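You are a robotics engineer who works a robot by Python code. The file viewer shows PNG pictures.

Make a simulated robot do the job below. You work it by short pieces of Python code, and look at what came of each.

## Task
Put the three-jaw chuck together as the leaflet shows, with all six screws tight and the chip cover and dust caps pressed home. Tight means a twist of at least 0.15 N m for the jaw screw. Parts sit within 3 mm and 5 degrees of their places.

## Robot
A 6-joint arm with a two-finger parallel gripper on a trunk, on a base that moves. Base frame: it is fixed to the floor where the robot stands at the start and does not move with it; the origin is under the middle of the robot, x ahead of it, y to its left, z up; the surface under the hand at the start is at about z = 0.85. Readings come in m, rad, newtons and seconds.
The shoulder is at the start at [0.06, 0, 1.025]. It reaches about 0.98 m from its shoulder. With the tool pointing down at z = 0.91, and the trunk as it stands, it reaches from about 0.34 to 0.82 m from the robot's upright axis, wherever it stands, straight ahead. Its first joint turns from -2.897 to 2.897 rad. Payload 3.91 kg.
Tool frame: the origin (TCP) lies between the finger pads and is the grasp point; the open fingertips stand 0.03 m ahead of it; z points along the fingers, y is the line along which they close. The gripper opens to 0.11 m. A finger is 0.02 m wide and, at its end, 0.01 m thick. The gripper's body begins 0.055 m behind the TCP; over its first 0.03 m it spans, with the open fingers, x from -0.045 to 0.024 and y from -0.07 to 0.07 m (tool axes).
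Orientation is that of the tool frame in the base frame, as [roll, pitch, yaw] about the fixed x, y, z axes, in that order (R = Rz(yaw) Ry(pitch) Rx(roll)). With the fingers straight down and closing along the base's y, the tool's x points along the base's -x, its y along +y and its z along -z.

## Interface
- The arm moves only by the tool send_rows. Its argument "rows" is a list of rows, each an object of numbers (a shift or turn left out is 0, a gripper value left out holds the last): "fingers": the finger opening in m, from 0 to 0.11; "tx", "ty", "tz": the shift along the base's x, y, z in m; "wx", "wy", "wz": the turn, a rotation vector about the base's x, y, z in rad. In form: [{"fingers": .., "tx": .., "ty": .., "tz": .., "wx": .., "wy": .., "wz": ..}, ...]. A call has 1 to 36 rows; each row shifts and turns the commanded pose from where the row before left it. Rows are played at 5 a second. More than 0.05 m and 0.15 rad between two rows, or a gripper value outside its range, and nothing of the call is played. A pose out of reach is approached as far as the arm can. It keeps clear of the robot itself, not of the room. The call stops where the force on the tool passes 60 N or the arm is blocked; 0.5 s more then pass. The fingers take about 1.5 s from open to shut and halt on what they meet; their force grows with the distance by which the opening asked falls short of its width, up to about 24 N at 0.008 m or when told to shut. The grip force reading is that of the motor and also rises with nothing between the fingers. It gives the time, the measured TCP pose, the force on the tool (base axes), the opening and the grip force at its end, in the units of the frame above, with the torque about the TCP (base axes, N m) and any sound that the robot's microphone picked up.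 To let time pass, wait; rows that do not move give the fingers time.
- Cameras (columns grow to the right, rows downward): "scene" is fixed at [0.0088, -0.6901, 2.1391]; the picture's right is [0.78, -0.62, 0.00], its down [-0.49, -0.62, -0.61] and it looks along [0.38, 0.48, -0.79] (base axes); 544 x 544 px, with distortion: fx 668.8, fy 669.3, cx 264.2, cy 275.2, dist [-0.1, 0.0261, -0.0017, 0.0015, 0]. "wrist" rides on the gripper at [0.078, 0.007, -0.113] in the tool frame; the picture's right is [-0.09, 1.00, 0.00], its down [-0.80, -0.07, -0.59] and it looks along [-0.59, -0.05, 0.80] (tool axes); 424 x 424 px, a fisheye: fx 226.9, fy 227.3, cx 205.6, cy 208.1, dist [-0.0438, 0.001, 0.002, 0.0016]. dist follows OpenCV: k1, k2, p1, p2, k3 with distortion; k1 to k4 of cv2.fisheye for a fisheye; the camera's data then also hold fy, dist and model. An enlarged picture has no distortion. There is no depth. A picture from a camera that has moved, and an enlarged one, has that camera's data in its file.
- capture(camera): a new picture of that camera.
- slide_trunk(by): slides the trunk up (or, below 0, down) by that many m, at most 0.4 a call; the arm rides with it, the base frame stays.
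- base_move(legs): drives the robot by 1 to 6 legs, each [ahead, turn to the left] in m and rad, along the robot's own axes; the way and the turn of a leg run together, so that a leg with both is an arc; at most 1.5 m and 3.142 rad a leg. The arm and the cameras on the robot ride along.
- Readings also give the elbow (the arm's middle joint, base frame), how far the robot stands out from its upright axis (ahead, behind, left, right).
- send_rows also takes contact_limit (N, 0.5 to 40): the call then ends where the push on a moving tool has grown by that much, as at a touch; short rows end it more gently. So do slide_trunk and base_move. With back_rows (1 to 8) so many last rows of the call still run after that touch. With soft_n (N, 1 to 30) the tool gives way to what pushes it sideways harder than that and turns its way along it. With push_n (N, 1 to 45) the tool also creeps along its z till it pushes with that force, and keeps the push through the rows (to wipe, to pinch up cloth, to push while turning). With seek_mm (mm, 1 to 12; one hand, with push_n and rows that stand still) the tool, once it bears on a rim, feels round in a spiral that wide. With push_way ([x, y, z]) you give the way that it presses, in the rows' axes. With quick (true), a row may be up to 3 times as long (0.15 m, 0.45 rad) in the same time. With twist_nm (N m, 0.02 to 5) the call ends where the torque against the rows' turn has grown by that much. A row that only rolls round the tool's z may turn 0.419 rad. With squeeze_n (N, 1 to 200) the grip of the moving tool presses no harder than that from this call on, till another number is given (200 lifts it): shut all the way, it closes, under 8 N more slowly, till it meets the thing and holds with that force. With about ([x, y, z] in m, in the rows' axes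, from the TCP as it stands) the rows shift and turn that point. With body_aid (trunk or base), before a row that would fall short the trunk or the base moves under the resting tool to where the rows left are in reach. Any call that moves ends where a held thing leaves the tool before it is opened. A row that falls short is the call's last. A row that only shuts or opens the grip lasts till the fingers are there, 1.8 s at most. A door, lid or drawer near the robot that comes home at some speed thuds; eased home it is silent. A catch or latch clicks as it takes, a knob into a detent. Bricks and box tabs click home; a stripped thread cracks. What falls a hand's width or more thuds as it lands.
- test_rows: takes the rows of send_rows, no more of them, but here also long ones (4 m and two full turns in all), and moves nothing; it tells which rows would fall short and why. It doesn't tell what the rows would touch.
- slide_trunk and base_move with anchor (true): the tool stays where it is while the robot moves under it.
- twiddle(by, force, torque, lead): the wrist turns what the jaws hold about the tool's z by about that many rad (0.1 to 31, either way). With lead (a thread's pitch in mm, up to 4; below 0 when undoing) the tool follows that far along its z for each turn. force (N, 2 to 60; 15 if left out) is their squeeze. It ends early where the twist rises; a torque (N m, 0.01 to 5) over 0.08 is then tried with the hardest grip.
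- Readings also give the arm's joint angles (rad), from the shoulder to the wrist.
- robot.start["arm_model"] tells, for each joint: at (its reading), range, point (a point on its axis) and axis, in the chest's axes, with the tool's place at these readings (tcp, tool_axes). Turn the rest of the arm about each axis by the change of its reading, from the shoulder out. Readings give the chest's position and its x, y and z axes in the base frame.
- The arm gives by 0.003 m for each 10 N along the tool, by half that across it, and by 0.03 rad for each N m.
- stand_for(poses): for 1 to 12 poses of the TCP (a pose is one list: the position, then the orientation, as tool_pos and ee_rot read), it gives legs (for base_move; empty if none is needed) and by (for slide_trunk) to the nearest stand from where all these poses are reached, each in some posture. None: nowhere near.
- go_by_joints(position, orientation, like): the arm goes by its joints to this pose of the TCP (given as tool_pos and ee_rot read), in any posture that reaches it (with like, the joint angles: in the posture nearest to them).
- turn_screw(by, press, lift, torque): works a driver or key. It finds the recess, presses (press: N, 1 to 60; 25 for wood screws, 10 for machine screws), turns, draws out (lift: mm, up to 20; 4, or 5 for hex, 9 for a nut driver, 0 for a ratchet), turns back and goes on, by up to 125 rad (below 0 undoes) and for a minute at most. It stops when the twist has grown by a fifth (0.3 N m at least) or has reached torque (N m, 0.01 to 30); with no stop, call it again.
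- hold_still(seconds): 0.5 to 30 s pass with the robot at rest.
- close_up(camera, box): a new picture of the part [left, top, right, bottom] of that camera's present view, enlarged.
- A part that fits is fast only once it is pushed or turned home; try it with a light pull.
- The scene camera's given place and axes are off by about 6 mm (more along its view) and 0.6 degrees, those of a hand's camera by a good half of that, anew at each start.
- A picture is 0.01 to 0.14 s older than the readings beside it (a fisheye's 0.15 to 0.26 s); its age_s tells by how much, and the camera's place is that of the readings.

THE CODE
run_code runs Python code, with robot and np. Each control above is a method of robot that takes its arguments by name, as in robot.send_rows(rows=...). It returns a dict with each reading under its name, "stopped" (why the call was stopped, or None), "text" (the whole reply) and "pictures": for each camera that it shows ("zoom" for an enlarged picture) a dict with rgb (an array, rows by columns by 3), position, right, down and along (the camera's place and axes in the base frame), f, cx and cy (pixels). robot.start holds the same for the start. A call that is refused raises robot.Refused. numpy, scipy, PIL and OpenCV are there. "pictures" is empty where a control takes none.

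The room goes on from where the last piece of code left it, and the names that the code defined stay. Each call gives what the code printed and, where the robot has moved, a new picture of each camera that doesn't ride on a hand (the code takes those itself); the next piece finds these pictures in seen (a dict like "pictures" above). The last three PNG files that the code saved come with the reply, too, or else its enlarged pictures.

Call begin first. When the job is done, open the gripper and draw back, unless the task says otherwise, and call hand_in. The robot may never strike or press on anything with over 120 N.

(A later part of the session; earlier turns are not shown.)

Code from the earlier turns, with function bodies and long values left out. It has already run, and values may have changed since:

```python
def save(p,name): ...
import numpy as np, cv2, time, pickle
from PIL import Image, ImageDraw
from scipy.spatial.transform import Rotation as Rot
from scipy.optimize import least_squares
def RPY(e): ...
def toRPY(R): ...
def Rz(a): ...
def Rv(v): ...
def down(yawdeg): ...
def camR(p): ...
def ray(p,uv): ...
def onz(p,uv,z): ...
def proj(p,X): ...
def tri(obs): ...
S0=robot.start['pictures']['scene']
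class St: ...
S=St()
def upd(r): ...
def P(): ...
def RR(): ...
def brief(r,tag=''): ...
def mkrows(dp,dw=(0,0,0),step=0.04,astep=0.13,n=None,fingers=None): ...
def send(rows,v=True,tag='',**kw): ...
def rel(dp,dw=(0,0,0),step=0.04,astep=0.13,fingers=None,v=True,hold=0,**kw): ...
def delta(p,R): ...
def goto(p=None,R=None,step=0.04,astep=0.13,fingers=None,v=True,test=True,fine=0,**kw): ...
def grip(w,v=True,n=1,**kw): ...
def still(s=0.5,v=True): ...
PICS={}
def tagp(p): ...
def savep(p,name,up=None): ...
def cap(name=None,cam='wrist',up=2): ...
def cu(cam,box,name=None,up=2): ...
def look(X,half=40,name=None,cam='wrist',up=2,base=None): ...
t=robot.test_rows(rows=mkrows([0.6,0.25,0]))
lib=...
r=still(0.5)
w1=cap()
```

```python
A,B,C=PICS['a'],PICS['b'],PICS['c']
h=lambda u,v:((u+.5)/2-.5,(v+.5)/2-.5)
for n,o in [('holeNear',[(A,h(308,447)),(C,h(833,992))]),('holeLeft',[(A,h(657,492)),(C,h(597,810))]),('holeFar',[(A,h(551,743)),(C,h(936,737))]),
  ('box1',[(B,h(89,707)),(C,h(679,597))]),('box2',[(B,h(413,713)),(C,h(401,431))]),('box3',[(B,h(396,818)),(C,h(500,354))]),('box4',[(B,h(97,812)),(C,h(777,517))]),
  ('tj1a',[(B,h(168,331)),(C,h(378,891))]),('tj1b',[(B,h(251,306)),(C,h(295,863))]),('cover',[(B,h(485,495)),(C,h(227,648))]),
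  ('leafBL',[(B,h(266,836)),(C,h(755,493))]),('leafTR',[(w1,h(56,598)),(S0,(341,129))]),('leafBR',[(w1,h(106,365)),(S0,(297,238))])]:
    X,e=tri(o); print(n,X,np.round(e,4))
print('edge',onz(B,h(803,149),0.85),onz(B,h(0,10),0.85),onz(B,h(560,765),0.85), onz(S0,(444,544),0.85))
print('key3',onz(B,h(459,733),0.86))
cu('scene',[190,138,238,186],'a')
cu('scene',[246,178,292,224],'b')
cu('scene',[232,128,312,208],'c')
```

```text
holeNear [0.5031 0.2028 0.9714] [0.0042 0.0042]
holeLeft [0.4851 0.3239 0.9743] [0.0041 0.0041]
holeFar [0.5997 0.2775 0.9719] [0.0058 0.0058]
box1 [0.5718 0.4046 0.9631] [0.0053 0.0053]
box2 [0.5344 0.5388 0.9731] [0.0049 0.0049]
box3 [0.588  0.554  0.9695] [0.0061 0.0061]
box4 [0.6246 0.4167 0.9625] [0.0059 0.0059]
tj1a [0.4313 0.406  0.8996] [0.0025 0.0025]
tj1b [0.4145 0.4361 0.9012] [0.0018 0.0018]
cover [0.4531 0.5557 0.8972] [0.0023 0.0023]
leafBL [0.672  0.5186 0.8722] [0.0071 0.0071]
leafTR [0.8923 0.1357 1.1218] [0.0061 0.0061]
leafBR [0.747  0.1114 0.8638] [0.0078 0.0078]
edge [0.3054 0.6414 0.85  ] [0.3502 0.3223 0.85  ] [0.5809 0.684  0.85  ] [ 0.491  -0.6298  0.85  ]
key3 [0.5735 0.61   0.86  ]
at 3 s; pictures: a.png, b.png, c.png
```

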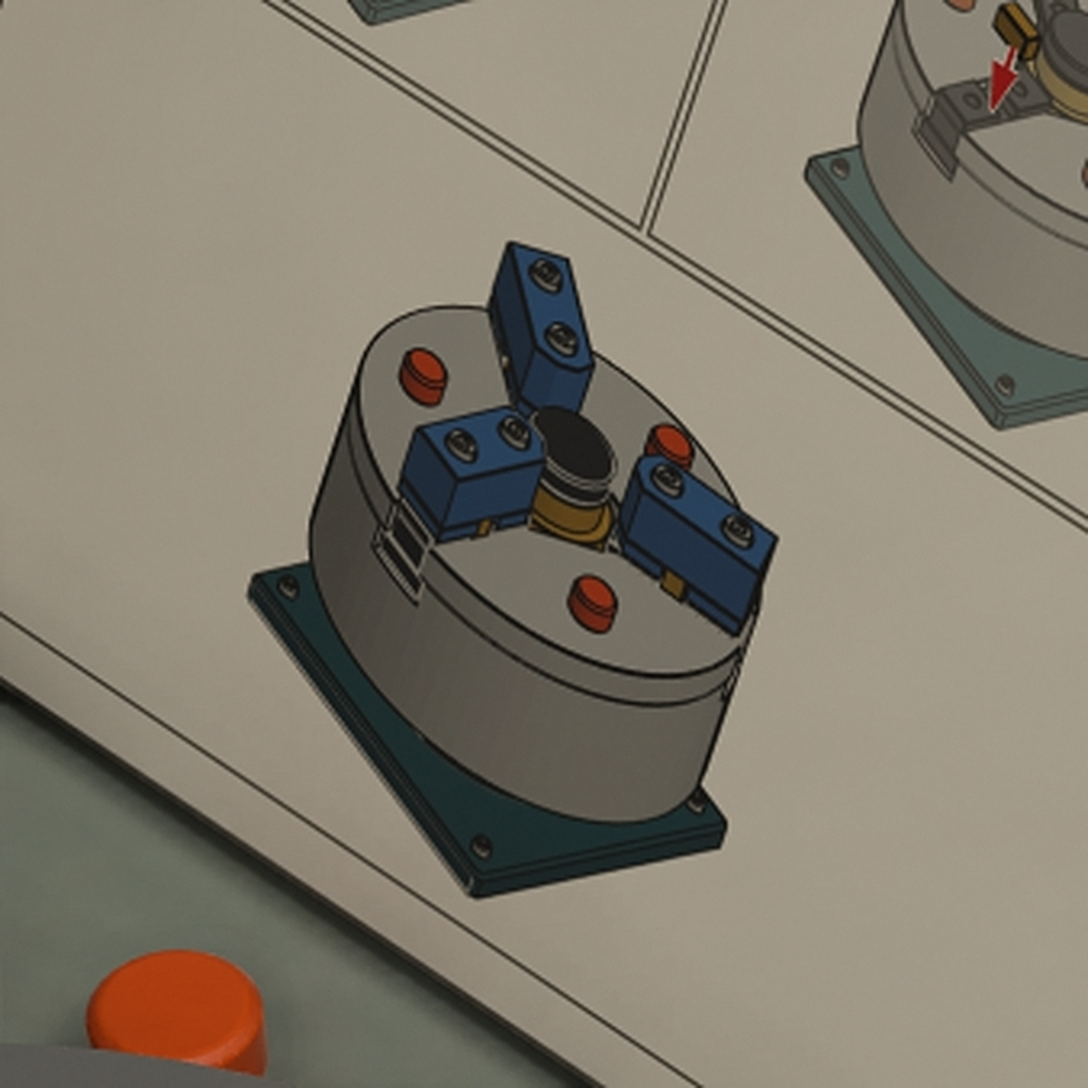

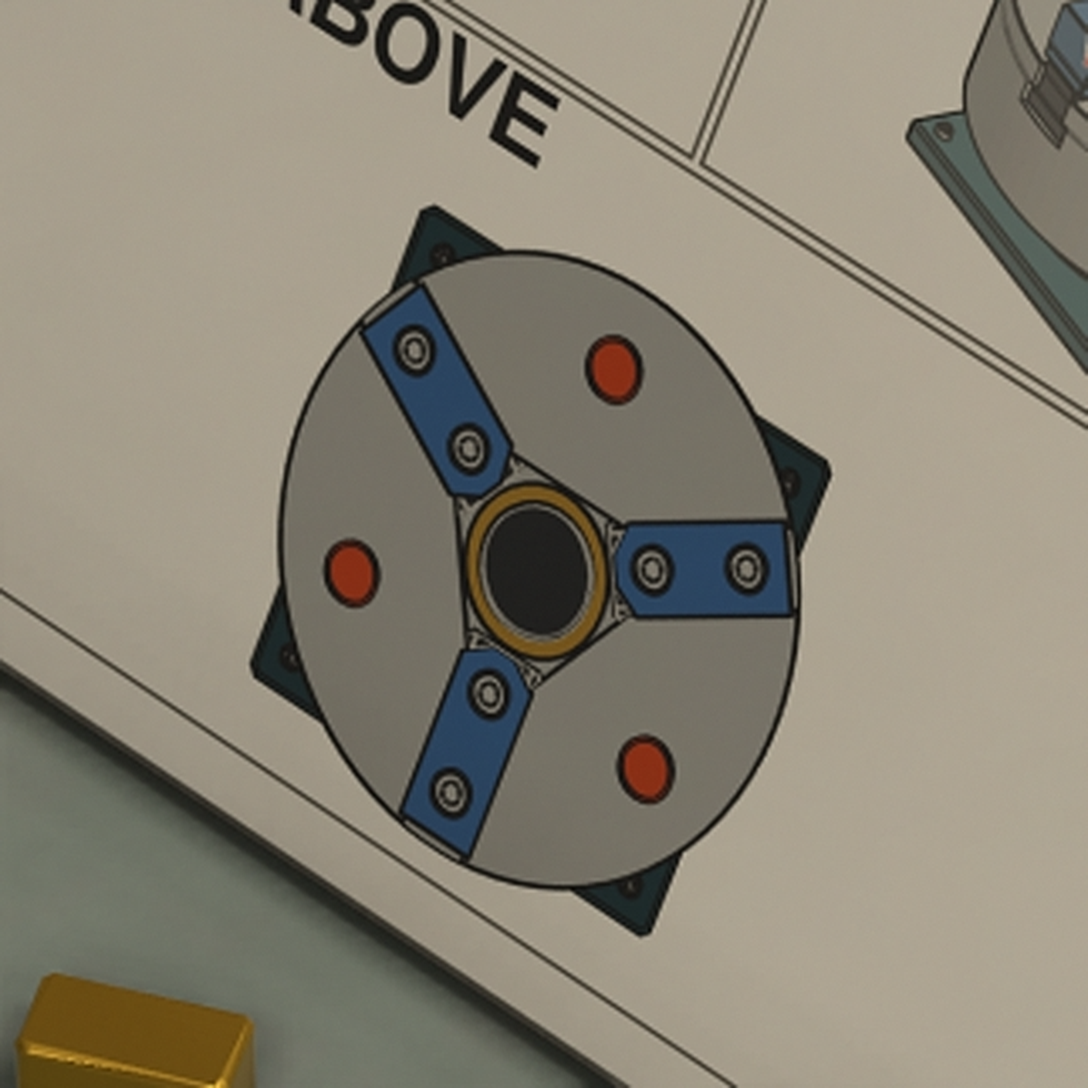

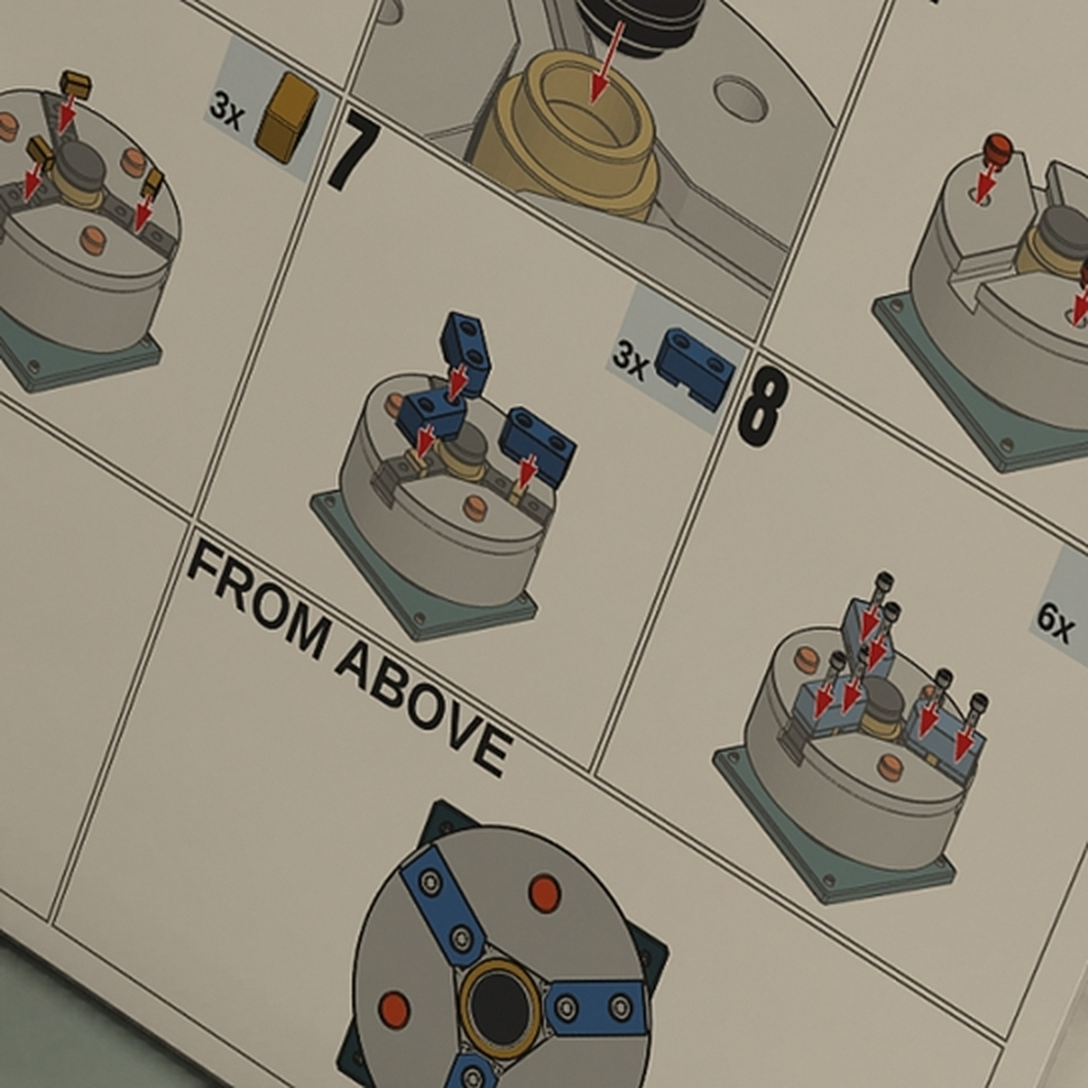

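```python
r=goto([0.56,0.27,1.08],down(0))
r=still()
w=cap('w')
H0=np.array([[0.5031,0.2028,0.96],[0.4851,0.3239,0.96],[0.5997,0.2775,0.96]])
ims=[look(X,35,base=w) for X in list(H0)+[H0.mean(0)-[0,0,0.02]]]
def mosaic(ps,name,cols=2,up=1):
    ar=[np.asarray(p['rgb'] if isinstance(p,dict) else p).astype(np.uint8) for p in ps]
    while len(ar)%cols: ar.append(np.zeros_like(ar[0]))
    m=np.vstack([np.hstack(ar[i:i+cols]) for i in range(0,len(ar),cols)])
    im=Image.fromarray(m)
    if up!=1: im=im.resize((int(im.width*up),int(im.height*up)),Image.LANCZOS)
    im.save(name+'.png')
mosaic(ims,'m')
print([(p['f'],p['cx'],p['cy'],p['along']) for p in ims])
```

```text
t 4.3 p [0.5638 0.2703 1.08  ] rot [-3.139  0.    -3.137] F [-0.1, 1.8, 1.2] T [-0.03, 0.01, -0.01] w 0.11 g 0.0 stop: None
    joints allow a turn about the tool's z of: [2.443, -3.491]
 t 4.8 p [0.5641 0.2705 1.0799] rot [-3.137  0.    -3.137] F [0.3, -0.2, 0.7] T [-0.01, 0.0, -0.02] w 0.11 g 0.0 stop: None
    mean force: [-0.34, 0.13, -0.13]
[(809.8, 535.2, 726.2, array([ 0.5946, -0.0506, -0.8025])), (701.2, 7.5, 789.7, array([ 0.5946, -0.0506, -0.8025])), (1291.8, 160.3, 458.4, array([ 0.5946, -0.0506, -0.8025])), (1027.1, 237.2, 747.4, array([ 0.5946, -0.0506, -0.8025]))]
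at 5 s; pictures: scene, w.png, m.png
```

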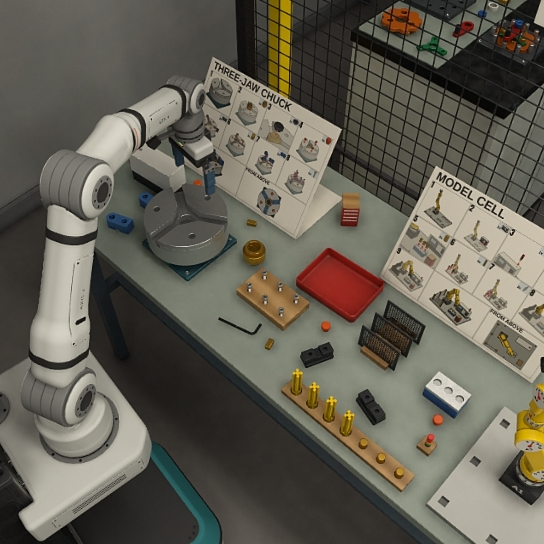

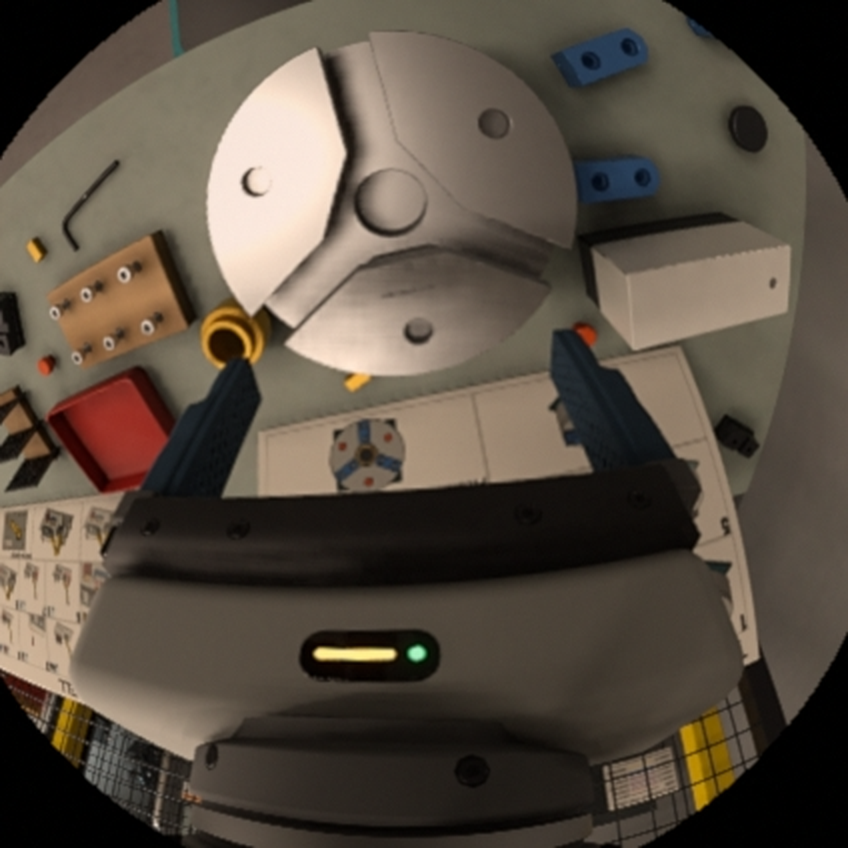

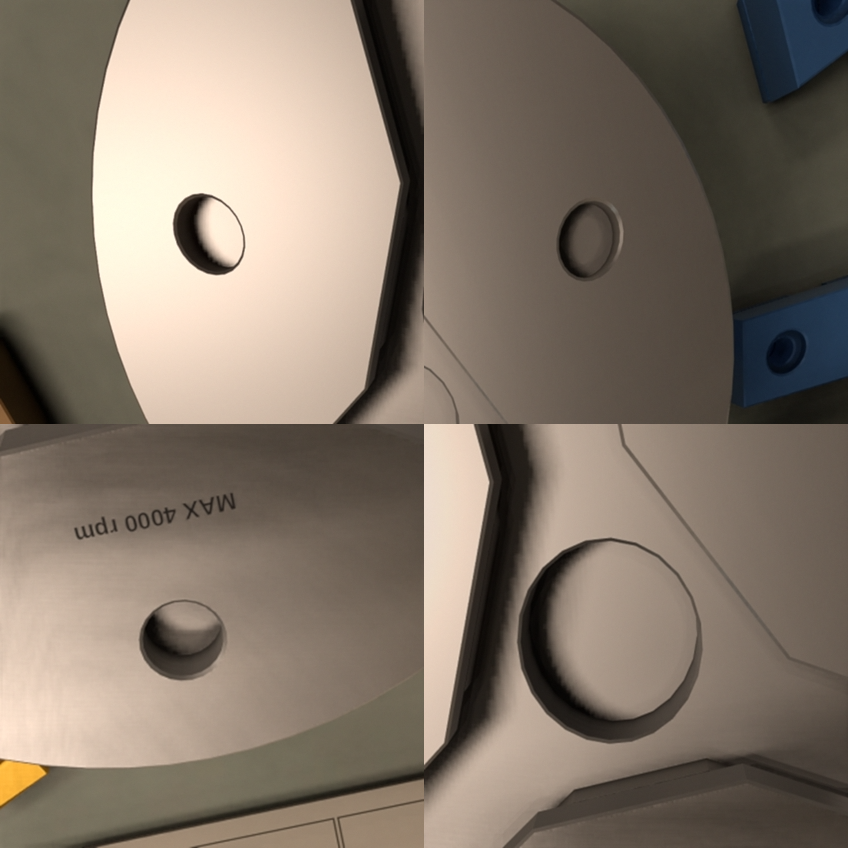

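```python
H0=np.array([onz(ims[0],(209,234),0.955),onz(ims[1],(590-424,240),0.955),onz(ims[2],(183,640-424),0.955)])
print(H0,H0.mean(0))
C0=H0.mean(0)
CAL=[]
def calview():
    still(0.5,v=False)
    w=cap()
    d=dict(w=w,z=[look(X,28,base=w) for X in list(H0)+[C0-[0,0,0.025]]],q=S.last['joint angles'])
    CAL.append(d)
calview()
def calpose(yaw,z,off=0.01,tilt=(0,0)):
    R=down(yaw)@Rv([np.radians(tilt[0]),np.radians(tilt[1]),0])
    p=np.r_[C0[:2],0.955]-R[:,2]*(z-0.955)-R[:,0]*off
    goto(p,R,v=False); calview(); print(yaw,tilt,P()-p,Rot.from_matrix(RR()@R.T).as_rotvec())
for a in [(0,1.04),(-55,1.04),(-110,1.04),(-110,1.10),(-50,1.06,0.0,(0,18)),(0,1.06,0.0,(0,-15)),(60,1.04),(120,1.04),(175,1.04),(175,1.10),(110,1.06,0.0,(0,18)),(55,1.08,0.02,(15,0)),(20,1.08,0.02,(-15,0))]:
    calpose(*a)
mosaic([z for d in CAL[1:5] for z in d['z']],'m',cols=4,up=0.6)
```

```text
[[0.4996 0.1933 0.955 ]
 [0.4816 0.3197 0.955 ]
 [0.6001 0.2721 0.955 ]] [0.5271 0.2617 0.955 ]
0 (0, 0) [-0.0021 -0.     -0.0009] [-0.0046 -0.002  -0.0026]
-55 (0, 0) [-0.0005 -0.     -0.0004] [-0.0001 -0.0033  0.0023]
-110 (0, 0) [-0.0005  0.0008 -0.0021] [-0.0016 -0.0043 -0.0047]
-110 (0, 0) [0.0008 0.0015 0.0002] [-0.0022 -0.003   0.0033]
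-50 (0, 18) [ 0.0009 -0.0012  0.0022] [-0.0011  0.0073 -0.0019]
0 (0, -15) [-0.0006 -0.0002 -0.    ] [ 0.0025 -0.0002  0.0043]
60 (0, 0) [ 0.      0.0008 -0.0004] [ 0.0013 -0.0037 -0.0006]
120 (0, 0) [-0.0003  0.     -0.0003] [-0.0017  0.0009 -0.0018]
175 (0, 0) [ 0.0002 -0.0008 -0.0002] [ 0.0004 -0.002   0.0013]
175 (0, 0) [-0.     -0.0001  0.0005] [-0.0006  0.0001  0.0013]
110 (0, 18) [-0.0004  0.0001 -0.0011] [ 0.0042 -0.0052  0.0008]
55 (15, 0) [0.0002 0.0001 0.0008] [0.0002 0.0038 0.0047]
20 (-15, 0) [ 0.0009 -0.001  -0.0011] [ 0.0004  0.0012 -0.0015]
at 35 s; pictures: scene, m.png
```

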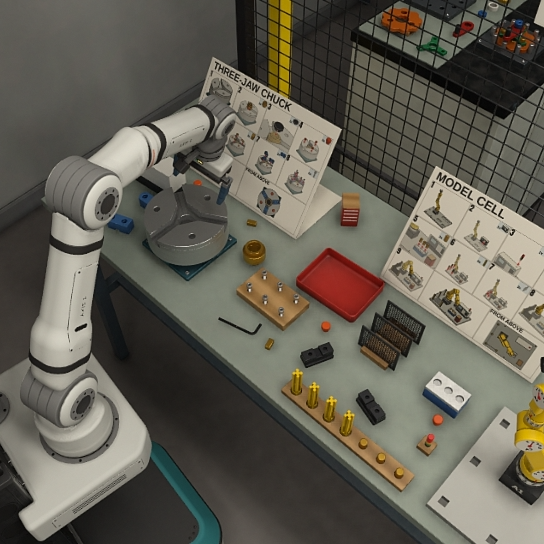

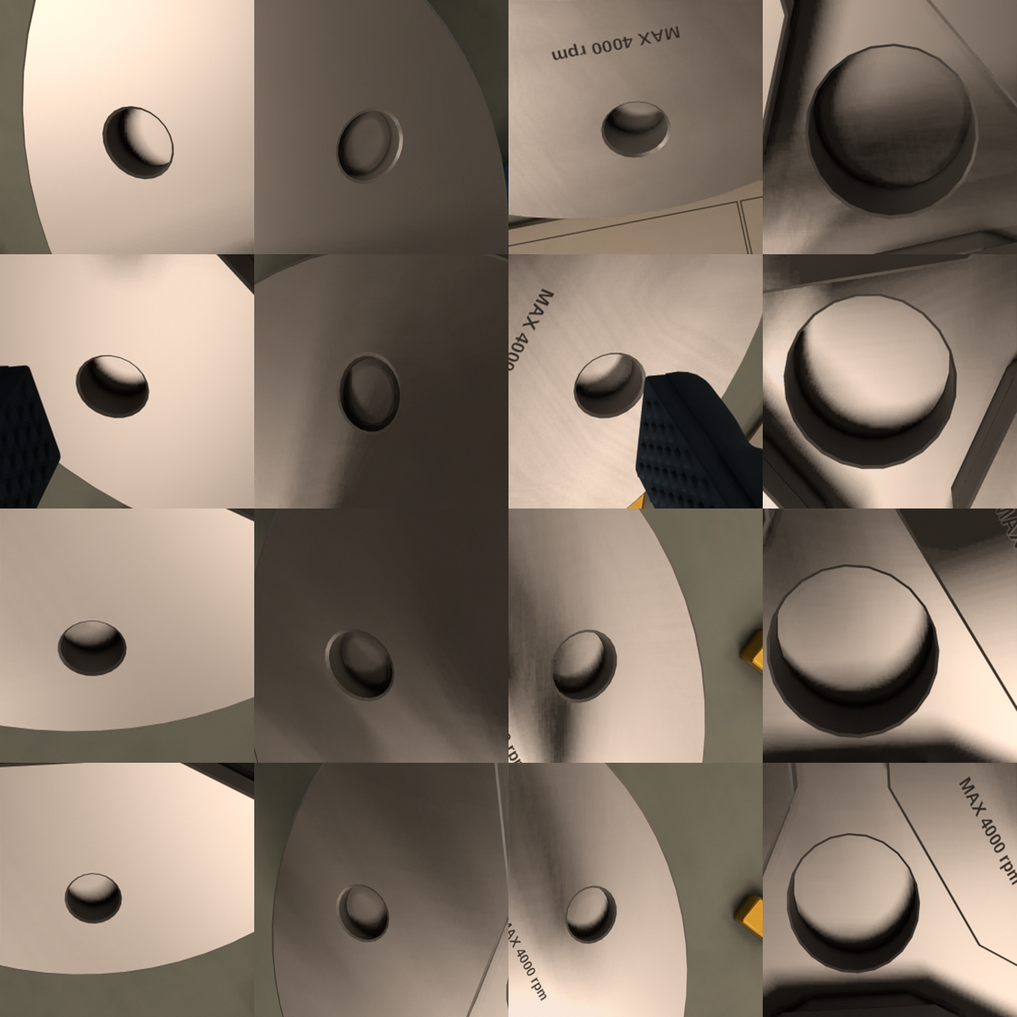

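```python
lib=r'''
def mosaic(ps,name,cols=2,up=1):
    ar=[np.asarray(p['rgb'] if isinstance(p,dict) else p).astype(np.uint8) for p in ps]
    while len(ar)%cols: ar.append(np.zeros_like(ar[0]))
    m=np.vstack([np.hstack(ar[i:i+cols]) for i in range(0,len(ar),cols)])
    im=Image.fromarray(m)
    if up!=1: im=im.resize((int(im.width*up),int(im.height*up)),Image.LANCZOS)
    im.save(name+'.png')
def sample(p,X):
    sh=X.shape[:-1]
    uv=proj(p,X.reshape(-1,3)).astype(np.float32).reshape(sh+(2,))
    return cv2.remap(np.asarray(p['rgb']).astype(np.float32),uv[...,0],uv[...,1],cv2.INTER_CUBIC,borderMode=cv2.BORDER_REPLICATE)
def ortho(p,c,half,res,ex=(0,-1,0),ey=(-1,0,0)):
    # picture right = ex, picture down = ey ; centre c
    n=int(round(half/res)); g=np.arange(-n,n)*res
    X=np.asarray(c,float)+g[None,:,None]*np.asarray(ex,float)+g[:,None,None]*np.asarray(ey,float)
    return np.clip(sample(p,X),0,255)
def circ_fit(xy,w=None):
    A=np.c_[2*xy,np.ones(len(xy))]; b=(xy**2).sum(1)
    s=np.linalg.lstsq(A,b,rcond=None)[0]; return s[:2],np.sqrt(s[2]+s[0]**2+s[1]**2)
def rob_circ(xy,r=None,sc=0.00008):
    m=xy.mean(0); c,rr=circ_fit(xy-m)
    def f(x): return (np.linalg.norm(xy-m-x[:2],axis=1)-(x[2] if r is None else r))/sc
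    x=np.r_[c,rr]
    x=least_squares(f,x,loss='soft_l1',x_scale=1e-3).x
    x=least_squares(f,x,loss='cauchy',x_scale=1e-3).x
    e=f(x)*sc
    return x[:2]+m,(x[2] if r is None else r),np.mean(np.abs(e)<2*sc)
def hough(p,c,rs,search,res=0.0002):
    half=max(rs)+search+0.002
    o=ortho(p,c,half,res,(1,0,0),(0,1,0)); L=np.log(o.mean(2)+15)
    L=cv2.GaussianBlur(L,(0,0),1.0)
    gx=cv2.Sobel(L,cv2.CV_32F,1,0)/8; gy=cv2.Sobel(L,cv2.CV_32F,0,1)/8
    m=np.hypot(gx,gy)+1e-9; wgt=np.minimum(m/0.02,1)
    c2=(gx*gx-gy*gy)/m**2*wgt; s2=2*gx*gy/m**2*wgt
    best=(-1,)
    n=o.shape[0]//2
    for r in rs:
        k=int(r/res)+3; yy,xx=np.mgrid[-k:k+1,-k:k+1]; rho=np.hypot(xx,yy)+1e-9
        ring=np.exp(-0.5*((rho-r/res)/0.8)**2); ring/=ring.sum()
        sc=cv2.filter2D(c2.astype(np.float32),-1,(ring*(xx*xx-yy*yy)/rho**2).astype(np.float32))+cv2.filter2D(s2.astype(np.float32),-1,(ring*2*xx*yy/rho**2).astype(np.float32))
        s=int(search/res); sub=sc[n-s:n+s+1,n-s:n+s+1]
        j,i=np.unravel_index(sub.argmax(),sub.shape)
        if sub.max()>best[0]: best=(sub.max(),np.array([c[0]+(i-s)*res,c[1]+(j-s)*res,c[2]]),r)
    return best
def rim(p,c,r,win=0.0012,mode='outer',thr=0.25,fixr=None,nang=90,sc=0.00008,chan=None):
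    c=np.array(c,float)
    for it in range(2):
        a=np.linspace(0,2*np.pi,nang,endpoint=False); rr=np.arange(r-win,r+win,0.00004)
        X=c+np.stack([np.cos(a)[:,None]*rr,np.sin(a)[:,None]*rr,0*a[:,None]*rr],-1)
        im=sample(p,X); L=np.log(np.maximum(im.mean(2),0)+15) if chan is None else chan(im)
        L=cv2.GaussianBlur(L,(0,0),sigmaX=1.5,sigmaY=0.3)
        g=np.gradient(L,axis=1)
        g=np.abs(g) if mode in('outer','inner','max') else (g if mode=='up' else -g)
        pts=[]
        for i in range(nang):
            gi=g[i]; t=max(thr*gi.max(),0.002)
            pk=[j for j in range(2,len(gi)-2) if gi[j]>t and gi[j]>=gi[j-1] and gi[j]>gi[j+1]]
            if not pk: continue
            j=pk[-1] if mode=='outer' else pk[0] if mode=='inner' else max(pk,key=lambda j:gi[j])
            pts.append(X[i,j,:2])
        cc,r2,q=rob_circ(np.array(pts),fixr,sc)
        c[:2]=cc; r=r2
    return c,r,q*len(pts)/nang
'''
open('lib3.py','w').write(lib); exec(lib)
OBS=[]; vis=[]
for i,d in enumerate(CAL):
    s=''
    for k,p in enumerate(d['z']):
        c=H0[k] if k<3 else C0-[0,0,0.025]
        b=hough(p,c,np.arange(0.007,0.0092,0.0002) if k<3 else np.arange(0.018,0.0215,0.0002),0.009)
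        cc,r,q=rim(p,b[1],b[2],win=0.0015)
        s+=' | %.2f %.4f %.4f r%.2f q%.2f'%(b[0],cc[0],cc[1],r*1000,q)
        OBS.append((i,k,proj(p,cc),q,r))
    print(i,s)
```

```text
0  | 0.99 0.4995 0.1932 r8.74 q1.00 | 0.98 0.4814 0.3195 r8.82 q0.86 | 0.97 0.6001 0.2721 r8.82 q0.91 | 0.99 0.5270 0.2616 r21.25 q0.99
1  | 0.99 0.5000 0.1928 r8.84 q1.00 | 0.98 0.4817 0.3200 r8.87 q0.73 | 0.94 0.6013 0.2723 r8.91 q0.86 | 0.97 0.5275 0.2617 r21.40 q0.77
2  | 0.98 0.4951 0.1903 r8.87 q1.00 | 0.98 0.4769 0.3179 r8.10 q0.76 | 0.97 0.5960 0.2702 r8.85 q0.90 | 0.97 0.5226 0.2596 r21.39 q0.97
3  | 0.50 0.4892 0.1938 r8.85 q0.98 | 0.82 0.4716 0.3210 r8.31 q0.73 | 0.74 0.5900 0.2735 r8.83 q0.78 | 0.84 0.5182 0.2650 r18.97 q0.34
4  | 0.49 0.4892 0.1964 r7.84 q0.40 | 0.69 0.4711 0.3221 r8.24 q0.52 | 0.63 0.5895 0.2750 r8.29 q0.53 | 0.80 0.5174 0.2656 r19.43 q0.26
5  | 0.99 0.4928 0.1925 r8.73 q1.00 | 0.91 0.4750 0.3182 r8.80 q0.74 | 0.95 0.5926 0.2711 r8.79 q0.73 | 0.96 0.5202 0.2605 r21.22 q0.58
6  | 0.98 0.5030 0.1935 r8.95 q1.00 | 0.97 0.4846 0.3216 r8.75 q0.70 | 0.94 0.6051 0.2733 r8.96 q0.73 | 0.95 0.5303 0.2627 r21.58 q0.83
7  | 0.99 0.5018 0.1997 r8.82 q1.00 | 0.56 0.4840 0.3266 r8.66 q0.62 | 0.96 0.6032 0.2790 r8.91 q0.78 | 0.91 0.5296 0.2682 r21.39 q0.78
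8  | 0.23 0.4987 0.2032 r10.44 q0.23 | 0.45 0.4822 0.3279 r8.97 q0.32 | 0.48 0.5973 0.2807 r9.16 q0.24 | 0.76 0.5276 0.2691 r19.17 q0.41
9  | 0.21 0.4893 0.1852 r8.94 q0.22 | 0.43 0.4786 0.3286 r9.36 q0.29 | 0.55 0.5921 0.2827 r7.75 q0.59 | 0.66 0.5258 0.2715 r20.29 q0.31
10  | 0.59 0.4910 0.2036 r8.74 q1.00 | 0.85 0.4722 0.3296 r8.77 q0.63 | 0.85 0.5907 0.2822 r8.78 q0.82 | 0.85 0.5211 0.2709 r18.84 q0.26
11  | 0.69 0.4988 0.2032 r8.68 q1.00 | 0.93 0.4817 0.3276 r7.12 q0.40 | 0.89 0.5986 0.2817 r8.81 q0.91 | 0.95 0.5258 0.2696 r19.65 q0.59
12  | 0.99 0.5025 0.1982 r8.82 q1.00 | 0.97 0.4840 0.3252 r8.89 q0.76 | 0.94 0.6037 0.2778 r8.94 q0.90 | 0.96 0.5298 0.2671 r21.45 q0.83
13  | 0.99 0.5009 0.1967 r8.77 q1.00 | 0.97 0.4831 0.3226 r8.62 q0.66 | 0.97 0.6016 0.2756 r8.73 q0.67 | 0.93 0.5286 0.2647 r21.29 q0.76
at 35 s; pictures: none, as the robot has not moved
```

```python
def corr(p,x):
    q=dict(p); R=camR(p)
    q['position']=np.asarray(p['position'],float)+R@x[:3]
    R2=R@Rv(x[3:6]); q['right'],q['down'],q['along']=R2.T
    return q
def ba(obs,x0,v=True,scale=False):
    def f(x):
        res=[]
        for i,k,uv,q,r in obs:
            p=corr(CAL[i]['z'][k],x); X=x[6+3*k:9+3*k]
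            d=ray(p,uv); R=camR(p)
            e=(X-p['position']); e=e-d*(e@d)
            res+=list(e)
        return np.r_[np.array(res)/0.0003,x[:3]/0.01,x[3:6]/0.02]
    s=least_squares(f,x0,loss='soft_l1',x_scale=1e-3)
    e=f(s.x)[:-6].reshape(-1,3)*0.3
    if v:
        print('cam',s.x[:6]); print(s.x[6:].reshape(-1,3)); print('rms mm',np.sqrt((e**2).sum(1).mean()))
        cov=np.linalg.inv(s.jac.T@s.jac); print('sd',np.sqrt(np.diag(cov))[:9])
    return s.x,e
good=[o for o in OBS if o[3]>0.72]
x,e=ba(good,np.r_[np.zeros(6),H0.ravel(),C0-[0,0,0.025]])
OBS=[]
for i,d in enumerate(CAL):
    s=''
    for k,p in enumerate(d['z']):
        p=corr(p,x); c=x[6+3*k:9+3*k]
        b=hough(p,c,np.arange(0.0084,0.0092,0.0002) if k<3 else np.arange(0.0208,0.0218,0.0002),0.003)
        cc,r,q=rim(p,b[1],b[2],win=0.0008)
        s+=' | %.2f %.2f %.2f r%.2f q%.2f'%(b[0],(cc-c)[0]*1000,(cc-c)[1]*1000,r*1000,q)
        OBS.append((i,k,proj(p,cc),q,r))
    print(i,s)
good=[o for o in OBS if o[3]>0.6]
x,e=ba(good,x)
print(robot.capture(camera='wrist').keys())
```

```text
cam [ 0.0029 -0.0024 -0.      0.0056  0.0056 -0.0031]
[[0.4967 0.1996 0.9601]
 [0.4781 0.3223 0.9588]
 [0.5934 0.2768 0.9604]
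 [0.5232 0.2661 0.9347]]
rms mm 0.6265462400713898
sd [0.0011 0.0008 0.0015 0.0037 0.0058 0.0047 0.0004 0.0005 0.0006]
0  | 0.99 -0.09 -0.20 r8.48 q1.00 | 0.91 0.17 0.01 r8.63 q0.94 | 0.91 0.15 -0.12 r8.54 q0.96 | 0.99 -0.20 -0.15 r20.72 q1.00
1  | 0.99 -0.47 -0.19 r8.53 q1.00 | 0.88 -0.09 0.18 r8.64 q0.68 | 0.89 -0.35 -0.12 r8.56 q0.96 | 0.90 -0.51 -0.12 r20.78 q0.80
2  | 0.98 0.48 -0.11 r8.53 q1.00 | 0.82 0.41 0.35 r8.24 q0.54 | 0.95 0.56 0.18 r8.52 q0.92 | 0.96 0.28 -0.09 r20.75 q0.99
3  | 0.98 0.07 -0.07 r8.51 q0.99 | 0.87 -0.36 -0.39 r8.63 q0.87 | 0.95 0.04 -0.04 r8.53 q0.81 | 0.98 -0.41 -0.32 r20.73 q0.99
4  | 0.98 -0.98 0.80 r8.53 q0.99 | 0.92 -1.25 1.04 r8.67 q0.97 | 0.96 -0.39 1.10 r8.54 q0.99 | 0.99 -1.23 0.94 r20.76 q0.98
5  | 0.99 -1.52 0.04 r8.49 q1.00 | 0.87 -1.37 -0.04 r8.64 q0.80 | 0.90 -1.46 -0.27 r8.55 q0.77 | 0.61 -1.52 0.13 r20.97 q0.42
6  | 0.98 0.24 0.89 r8.58 q1.00 | 0.92 1.02 1.54 r8.46 q0.68 | 0.90 0.26 0.93 r8.53 q0.80 | 0.90 0.24 0.99 r20.81 q0.87
7  | 0.99 0.17 -0.13 r8.53 q1.00 | 0.49 0.34 0.75 r8.80 q0.43 | 0.92 0.36 -0.47 r8.55 q0.79 | 0.90 0.17 -0.16 r20.74 q0.80
8  | 0.93 1.27 1.72 r8.52 q0.92 | 0.75 1.14 2.27 r8.51 q0.59 | 0.90 1.41 1.71 r8.43 q0.63 | 0.67 1.16 2.37 r20.75 q0.31
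9  | 0.90 1.26 2.96 r8.46 q0.91 | 0.79 0.70 2.65 r8.53 q0.64 | 0.91 0.90 2.18 r8.52 q0.97 | 0.88 0.66 2.60 r20.64 q0.84
10  | 0.99 0.00 0.56 r8.50 q1.00 | 0.88 -0.81 0.60 r8.55 q0.69 | 0.92 -0.14 0.44 r8.54 q0.92 | 0.90 -0.61 0.55 r20.71 q0.89
11  | 0.99 0.16 0.18 r8.48 q1.00 | 0.89 0.29 0.35 r8.65 q0.72 | 0.90 0.18 -0.06 r8.56 q0.93 | 0.93 -0.03 0.08 r20.68 q0.96
12  | 0.99 -0.59 -0.08 r8.53 q1.00 | 0.89 -0.25 0.21 r8.64 q0.77 | 0.89 -0.58 0.04 r8.58 q0.90 | 0.88 -0.72 0.04 r20.80 q0.90
13  | 0.99 0.24 -0.15 r8.56 q1.00 | 0.85 0.50 0.76 r8.48 q0.64 | 0.91 0.85 0.15 r8.48 q0.72 | 0.92 0.31 0.19 r20.84 q0.71
cam [ 0.004  -0.0019 -0.0006  0.0063  0.001   0.0004]
[[0.4963 0.1999 0.9603]
 [0.4784 0.3229 0.9605]
 [0.5937 0.2768 0.9607]
 [0.5229 0.2665 0.9354]]
rms mm 0.9014946631735093
sd [0.0009 0.0007 0.0013 0.0031 0.0049 0.0043 0.0004 0.0004 0.0005]
dict_keys(['stopped', 'text', 'taken', 'pictures'])
at 35 s; pictures: none, as the robot has not moved
```

```python
XC=x.copy()
def meas_holes(x=None,ks=(0,2,3)):
    x=XC if x is None else x
    w=corr(cap(),x); out=[]
    for k in ks:
        c=x[6+3*k:9+3*k]
        p=corr(look(c,28,base=w),x)
        b=hough(p,c,[0.0085] if k<3 else [0.02075],0.004)
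        cc,r,q=rim(p,b[1],b[2],win=0.0006)
        out.append((cc-c)[:2]*1000)
    return np.array(out),w
goto(np.r_[C0[:2],1.04]+[0.01,0,0],down(0))
for i in range(4):
    r=still(0.5,v=False); o,w=meas_holes(); print(r['tool_pos'],r['ee_rot'],r['joint angles'],w['position'],w['along'],o.ravel().round(2))
for d in [(0.01,0,0),(-0.01,0,0),(-0.01,0,0),(0.01,0,0),(0,0.01,0),(0,-0.01,0),(0,-0.01,0),(0,0.01,0),(0.001,0,0),(0.001,0,0),(0.001,0,0),(-0.001,0,0),(-0.001,0,0),(-0.001,0,0)]:
    r=rel(d,v=False,hold=2); o,w=meas_holes(); print(d,r['tool_pos'],r['ee_rot'],o.ravel().round(2))
```

```text
t 36.4 p [0.5363 0.2629 1.0398] rot [3.14  0.011 3.137] F [-0.1, -0.4, 0.4] T [-0.01, 0.01, 0.02] w 0.11 g 0.1 stop: None
    joints allow a turn about the tool's z of: [2.443, -3.491]
[0.5364, 0.2627, 1.0402] [3.139, 0.006, 3.138] [-0.506, 0.408, 0.0, 1.625, 0.0, 1.1, 0.508] [0.455  0.274  1.1522] [ 0.5934 -0.0488 -0.8034] [ 0.72 -0.16  0.67 -0.09  0.74 -0.05]
[0.5364, 0.2628, 1.0402] [3.139, 0.006, 3.138] [-0.506, 0.408, 0.0, 1.625, 0.0, 1.1, 0.508] [0.455  0.2739 1.1523] [ 0.5933 -0.0484 -0.8035] [ 0.66 -0.14  0.59 -0.14  0.67 -0.08]
[0.5364, 0.2628, 1.0402] [3.139, 0.006, 3.138] [-0.506, 0.408, 0.0, 1.625, 0.0, 1.1, 0.508] [0.455  0.2739 1.1522] [ 0.5933 -0.0483 -0.8035] [ 0.63 -0.1   0.51 -0.15  0.66 -0.08]
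[0.5364, 0.2628, 1.0402] [3.139, 0.006, 3.138] [-0.506, 0.408, 0.0, 1.625, 0.0, 1.1, 0.508] [0.455  0.2739 1.1522] [ 0.5933 -0.0483 -0.8035] [ 0.63 -0.11  0.51 -0.14  0.65 -0.07]
(0.01, 0, 0) [0.5459, 0.2636, 1.0401] [3.139, 0.006, 3.138] [-1.12  0.35 -1.25  0.53 -1.18  0.46]
(-0.01, 0, 0) [0.5365, 0.2624, 1.0396] [-3.137, 0.005, 3.141] [-0.87 -0.18 -1.5  -0.14 -1.06 -0.18]
(-0.01, 0, 0) [0.5263, 0.2639, 1.0413] [-3.139, 0.005, 3.141] [-0.86  1.07 -1.63  0.93 -1.01  1.  ]
(0.01, 0, 0) [0.5358, 0.2633, 1.0398] [-3.139, 0.004, 3.139] [ 0.2  -1.32  0.46 -0.76  0.2  -0.94]
(0, 0.01, 0) [0.5356, 0.2731, 1.0398] [-3.137, 0.005, 3.141] [-0.99  0.11 -0.45  0.6  -1.45  0.57]
(0, -0.01, 0) [0.5365, 0.2621, 1.039] [-3.139, 0.004, 3.139] [ 0.37  2.9  -0.29  2.77  0.21  2.73]
(0, -0.01, 0) [0.5363, 0.2534, 1.0407] [-3.139, 0.005, 3.141] [ 0.09  0.63 -0.63  0.26 -0.05  0.34]
(0, 0.01, 0) [0.5362, 0.2633, 1.0405] [-3.137, 0.005, 3.141] [-1.41  2.56 -2.19  2.22 -1.53  2.3 ]
(0.001, 0, 0) [0.5379, 0.2636, 1.0391] [-3.139, 0.005, 3.141] [-0.42 -0.76 -0.23 -0.66 -0.22 -0.59]
(0.001, 0, 0) [0.5381, 0.2625, 1.0397] [-3.139, 0.005, 3.141] [0.26 0.25 0.32 0.25 0.44 0.31]
(0.001, 0, 0) [0.5386, 0.2636, 1.0413] [-3.139, 0.005, 3.141] [-1.14  1.47 -0.9   1.36 -0.8   1.62]
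(-0.001, 0, 0) [0.5395, 0.2633, 1.0406] [-3.139, 0.005, 3.141] [-0.97  0.57 -1.11  0.64 -0.9   0.7 ]
(-0.001, 0, 0) [0.5364, 0.2627, 1.04] [-3.139, 0.005, 3.141] [-0.03 -0.17  0.23 -0.02  0.14  0.12]
(-0.001, 0, 0) [0.5361, 0.2621, 1.04] [-3.139, 0.005, 3.141] [-1.29  0.7  -1.35  0.7  -1.17  0.79]
at 49 s; pictures: scene, 240_zoom.png, 241_zoom.png, 242_zoom.png
```

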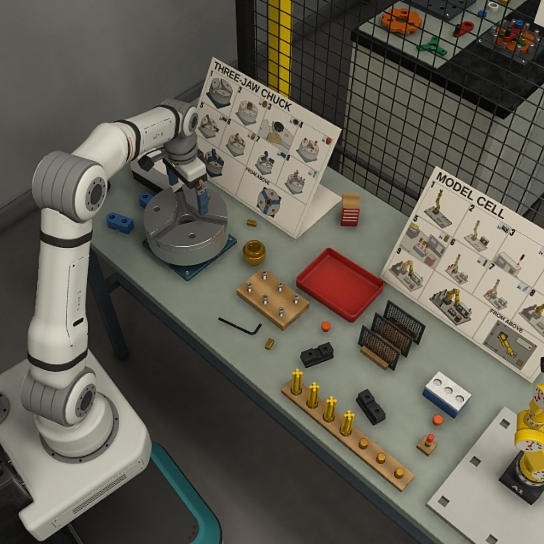

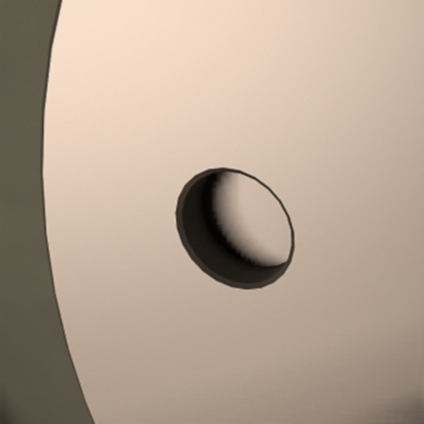

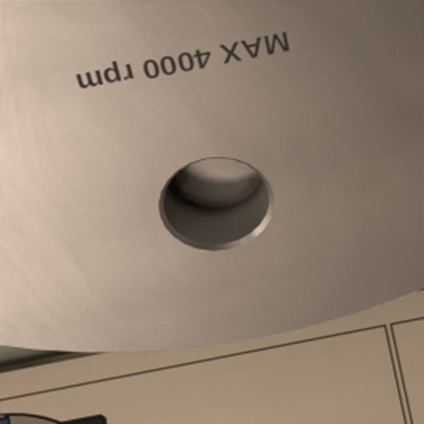

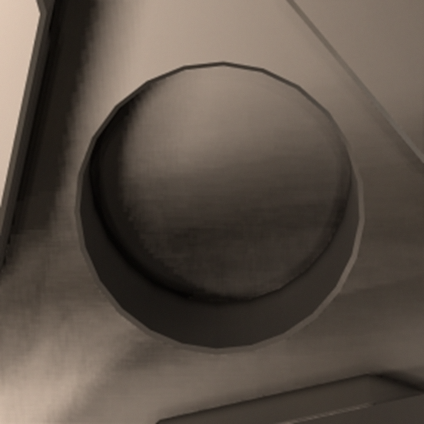

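```python
AM=robot.start['arm_model']
def fk(q,chest=None,cR=None):
    R=np.eye(3); t=np.zeros(3)
    for j in range(7):
        ax=np.array(AM['axis'][j],float)
        if np.linalg.norm(ax)<0.5: continue
        ax/=np.linalg.norm(ax); pt=np.array(AM['point'][j])
        Rj=Rv(ax*(q[j]-AM['at'][j])); tj=pt-Rj@pt
        t=R@tj+t; R=R@Rj
    p=R@np.array(AM['tcp'])+t; Rt=R@np.array(AM['tool_axes']).T
    if chest is not None: p=np.array(chest)+(np.array(cR).T if cR is not None else np.eye(3))@p; Rt=(np.array(cR).T if cR is not None else np.eye(3))@Rt
    return p,Rt
cmd=np.zeros(3)
for d in [(0.01,0,0),(-0.01,0,0),(-0.01,0,0),(0.01,0,0),(0,0.01,0),(0,-0.01,0),(0,-0.01,0),(0,0.01,0),(0.001,0,0),(0.001,0,0),(-0.001,0,0),(-0.001,0,0)]:
    r=rel(d,v=False,hold=2); cmd+=d; w=cap()
    p,R=fk(r['joint angles'],r['chest position'],r['chest axes'])
    tc=RR().T@(w['position']-P()); Rc=Rot.from_matrix(RR().T@camR(w)).as_rotvec()
    o,_=meas_holes(ks=(3,))
    print('rd',P()-cmd,'fk',p-cmd,'cam',w['position']-cmd,'mount',tc,Rc,o.ravel().round(2),r['chest position'])
Image.new('RGB',(8,8)).save('n.png')
```

```text
rd [0.5356 0.2613 1.0399] fk [0.5349 0.2613 1.0395] cam [0.4574 0.2708 1.153 ] mount [ 0.0776  0.0092 -0.1135] [-0.4788 -0.5235  1.5988] [0.63 0.97] [-0.0005, -0.0007, 1.024]
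rd [0.5363 0.2636 1.0395] fk [0.5362 0.2621 1.039 ] cam [0.4568 0.2717 1.1532] mount [ 0.0789  0.0075 -0.1141] [-0.4796 -0.525   1.5986] [-0.42  0.78] [0.0, -0.0007, 1.0239]
rd [0.5366 0.2622 1.0417] fk [0.5356 0.2623 1.0398] cam [0.456  0.2708 1.1544] mount [ 0.08    0.0083 -0.1131] [-0.4803 -0.5249  1.597 ] [-1.23  0.66] [-0.0004, -0.0008, 1.0239]
rd [0.5377 0.2623 1.0402] fk [0.5371 0.2618 1.0392] cam [0.4581 0.2711 1.1521] mount [ 0.0792  0.0081 -0.1123] [-0.4814 -0.5215  1.5987] [-0.23  0.78] [-0.0001, -0.0007, 1.0239]
rd [0.5368 0.2629 1.042 ] fk [0.5363 0.2622 1.04  ] cam [0.4571 0.2724 1.1541] mount [ 0.0791  0.0089 -0.1125] [-0.4809 -0.5234  1.5996] [-0.28  1.48] [-0.0003, -0.0009, 1.0239]
rd [0.5366 0.2631 1.0404] fk [0.537  0.2619 1.0393] cam [0.4572 0.2713 1.1531] mount [ 0.079   0.0077 -0.113 ] [-0.4808 -0.5249  1.5982] [-0.45  0.99] [-0.0002, -0.0006, 1.0239]
rd [0.5359 0.2632 1.0402] fk [0.5356 0.2619 1.0396] cam [0.4566 0.2708 1.1532] mount [ 0.0787  0.0073 -0.1134] [-0.4791 -0.5248  1.5991] [-0.52  0.51] [-0.0003, -0.0007, 1.0239]
rd [0.536  0.2636 1.0398] fk [0.5359 0.2619 1.0393] cam [0.457  0.2702 1.1523] mount [ 0.0784  0.006  -0.1129] [-0.4811 -0.5239  1.6002] [ 0.07 -0.47] [-0.0003, -0.0009, 1.024]
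rd [0.5351 0.2636 1.0397] fk [0.5349 0.2626 1.0392] cam [0.456  0.2701 1.1522] mount [ 0.0785  0.0062 -0.1129] [-0.4802 -0.5251  1.5996] [-0.26 -0.26] [-0.0003, -0.0007, 1.0239]
rd [0.5354 0.2636 1.0402] fk [0.5351 0.2618 1.0393] cam [0.4563 0.2718 1.1543] mount [ 0.0785  0.0079 -0.1145] [-0.4801 -0.5245  1.5997] [-0.44  1.3 ] [-0.0003, -0.0008, 1.0239]
rd [0.5361 0.263  1.0403] fk [0.5356 0.2616 1.0393] cam [0.4581 0.2704 1.1519] mount [ 0.0774  0.0071 -0.112 ] [-0.4787 -0.5254  1.5977] [0.58 0.34] [-0.0002, -0.0007, 1.0239]
rd [0.5357 0.2618 1.0404] fk [0.5352 0.2621 1.0395] cam [0.4556 0.2709 1.1536] mount [ 0.0795  0.0088 -0.1136] [-0.4788 -0.5244  1.6001] [-1.38  0.81] [-0.0002, -0.0007, 1.0239]
at 58 s; pictures: scene, n.png
```

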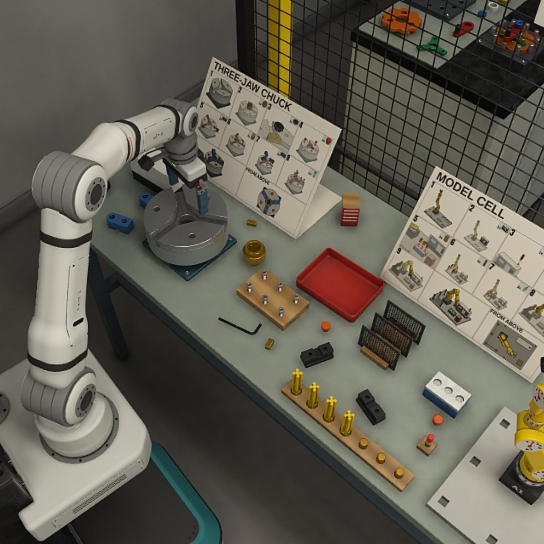

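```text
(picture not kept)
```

```python
CH0=np.array([-0.0003,-0.0007,1.0239])
def withpose(p,pos,R):
    q=dict(p); q['position']=pos; q['right'],q['down'],q['along']=R.T; return q
def camfrom(tp,tR,x):
    return tp+tR@x[:3], tR@Rv(x[3:6])
for d in CAL:
    p,R=fk(d['q'],CH0)
    print((d['w']['tp']-p)*1000, Rot.from_matrix(d['w']['tR']@R.T).as_rotvec()*1000)
def ba2(obs,x0,v=True,extra=False):
    def f(x):
        res=[]; poses={}
        for i,k,uv,q,r in obs:
            if i not in poses:
                qq=np.array(CAL[i]['q'])+(np.array([0,x[18],0,x[19],x[20],x[21],0]) if extra else 0)
                poses[i]=camfrom(*fk(qq,CH0),x)
            p=withpose(CAL[i]['z'][k],*poses[i]); X=x[6+3*k:9+3*k]
            d=ray(p,uv)
            e=(X-p['position']); e=e-d*(e@d)
            res+=list(e)
        return np.r_[np.array(res)/0.0003,x[18:]/0.005]
    s=least_squares(f,x0,loss='soft_l1',x_scale=1e-3)
    e=f(s.x)[:3*len(obs)].reshape(-1,3)*0.3
    if v:
        print('cam',s.x[:6],s.x[18:]); print(s.x[6:18].reshape(-1,3)); print('rms mm',np.sqrt((e**2).sum(1).mean()))
        cov=np.linalg.inv(s.jac.T@s.jac); print('sd',np.sqrt(np.diag(cov))[:9])
    return s.x,e
x0=np.r_[0.078,0.007,-0.113,-0.48,-0.524,1.599,XC[6:]]
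good=[o for o in OBS if o[3]>0.7]
x2,e=ba2(good,x0)
for i in range(14):
    m=[j for j,o in enumerate(good) if o[0]==i]; print(i,len(m),e[m].mean(0).round(2),e[m].std(0).round(2))
x3,e=ba2(good,np.r_[x2,0,0,0,0],extra=True)
```

```text
[1.3088 1.077  1.0017] [-1.9399  0.8948 -0.4234]
[-0.0292 -0.3612  0.8938] [-2.089  -1.1073  1.0209]
[ 0.5416  0.4042 -0.014 ] [-0.3129  0.6679 -0.541 ]
[ 0.0116  0.4317 -0.0007] [-0.355  -3.0065 -0.5612]
[1.4672 1.2422 2.055 ] [-1.3056 -0.8115 -1.3021]
[1.0618 1.2765 0.5807] [ 0.2555  1.032  -2.5154]
[0.7554 0.8478 1.6476] [ 2.6519 -1.0344  0.7386]
[0.7002 1.2014 1.0453] [ 2.2928 -0.23    1.2092]
[1.0205 0.7623 0.5925] [0.0497 1.3653 0.6403]
[1.0429 0.3236 1.3334] [1.1242 0.1507 0.6216]
[-0.0515  1.7514  0.2465] [0.2176 2.3    0.8891]
[ 0.4097  0.9166 -0.0605] [ 0.7951 -1.8166  0.0583]
[0.4771 0.6245 1.1302] [-1.5652  0.9753 -1.2168]
[ 0.1916  0.3764 -0.5361] [0.3466 3.1389 0.4848]
cam [ 0.081   0.0119 -0.1127 -0.4799 -0.5264  1.611 ] []
[[0.4949 0.1991 0.9586]
 [0.4788 0.323  0.959 ]
 [0.5942 0.275  0.9588]
 [0.5226 0.2657 0.9338]]
rms mm 0.5046945632492545
sd [0.0008 0.0008 0.001  0.0031 0.0035 0.005  0.0004 0.0004 0.0005]
0 4 [0.22 0.07 0.03] [0.07 0.04 0.03]
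1 3 [-0.19 -0.42 -0.02] [0.01 0.01 0.11]
2 3 [-0.09  0.17 -0.12] [0.04 0.12 0.07]
3 4 [ 0.18  0.16 -0.04] [0.17 0.05 0.07]
4 4 [-0.04 -0.32  0.11] [0.16 0.06 0.05]
5 3 [ 0.12  0.13 -0.02] [0.03 0.12 0.07]
6 3 [0.4  0.15 0.29] [0.05 0.09 0.08]
7 3 [0.25 0.35 0.13] [0.1  0.05 0.08]
8 1 [-0.13 -0.27  0.03] [0. 0. 0.]
9 3 [-0.2  -0.12  0.06] [0.02 0.1  0.05]
10 3 [-0.03  0.52  0.02] [0.03 0.06 0.06]
11 4 [ 0.16  0.01 -0.02] [0.08 0.07 0.03]
12 4 [-0.36 -0.14 -0.17] [0.12 0.08 0.13]
13 3 [-1.18 -0.45 -0.38] [0.11 0.01 0.29]
cam [ 0.0808  0.012  -0.1126 -0.4791 -0.5262  1.6121] [-0.0002 -0.0017 -0.0011  0.0011]
[[0.4954 0.1991 0.9593]
 [0.4794 0.3229 0.9597]
 [0.5947 0.2749 0.9595]
 [0.5232 0.2657 0.9344]]
rms mm 0.4883852772770537
sd [0.0009 0.0008 0.0013 0.0032 0.0038 0.0054 0.0009 0.0009 0.0024]
at 58 s; pictures: none, as the robot has not moved
```

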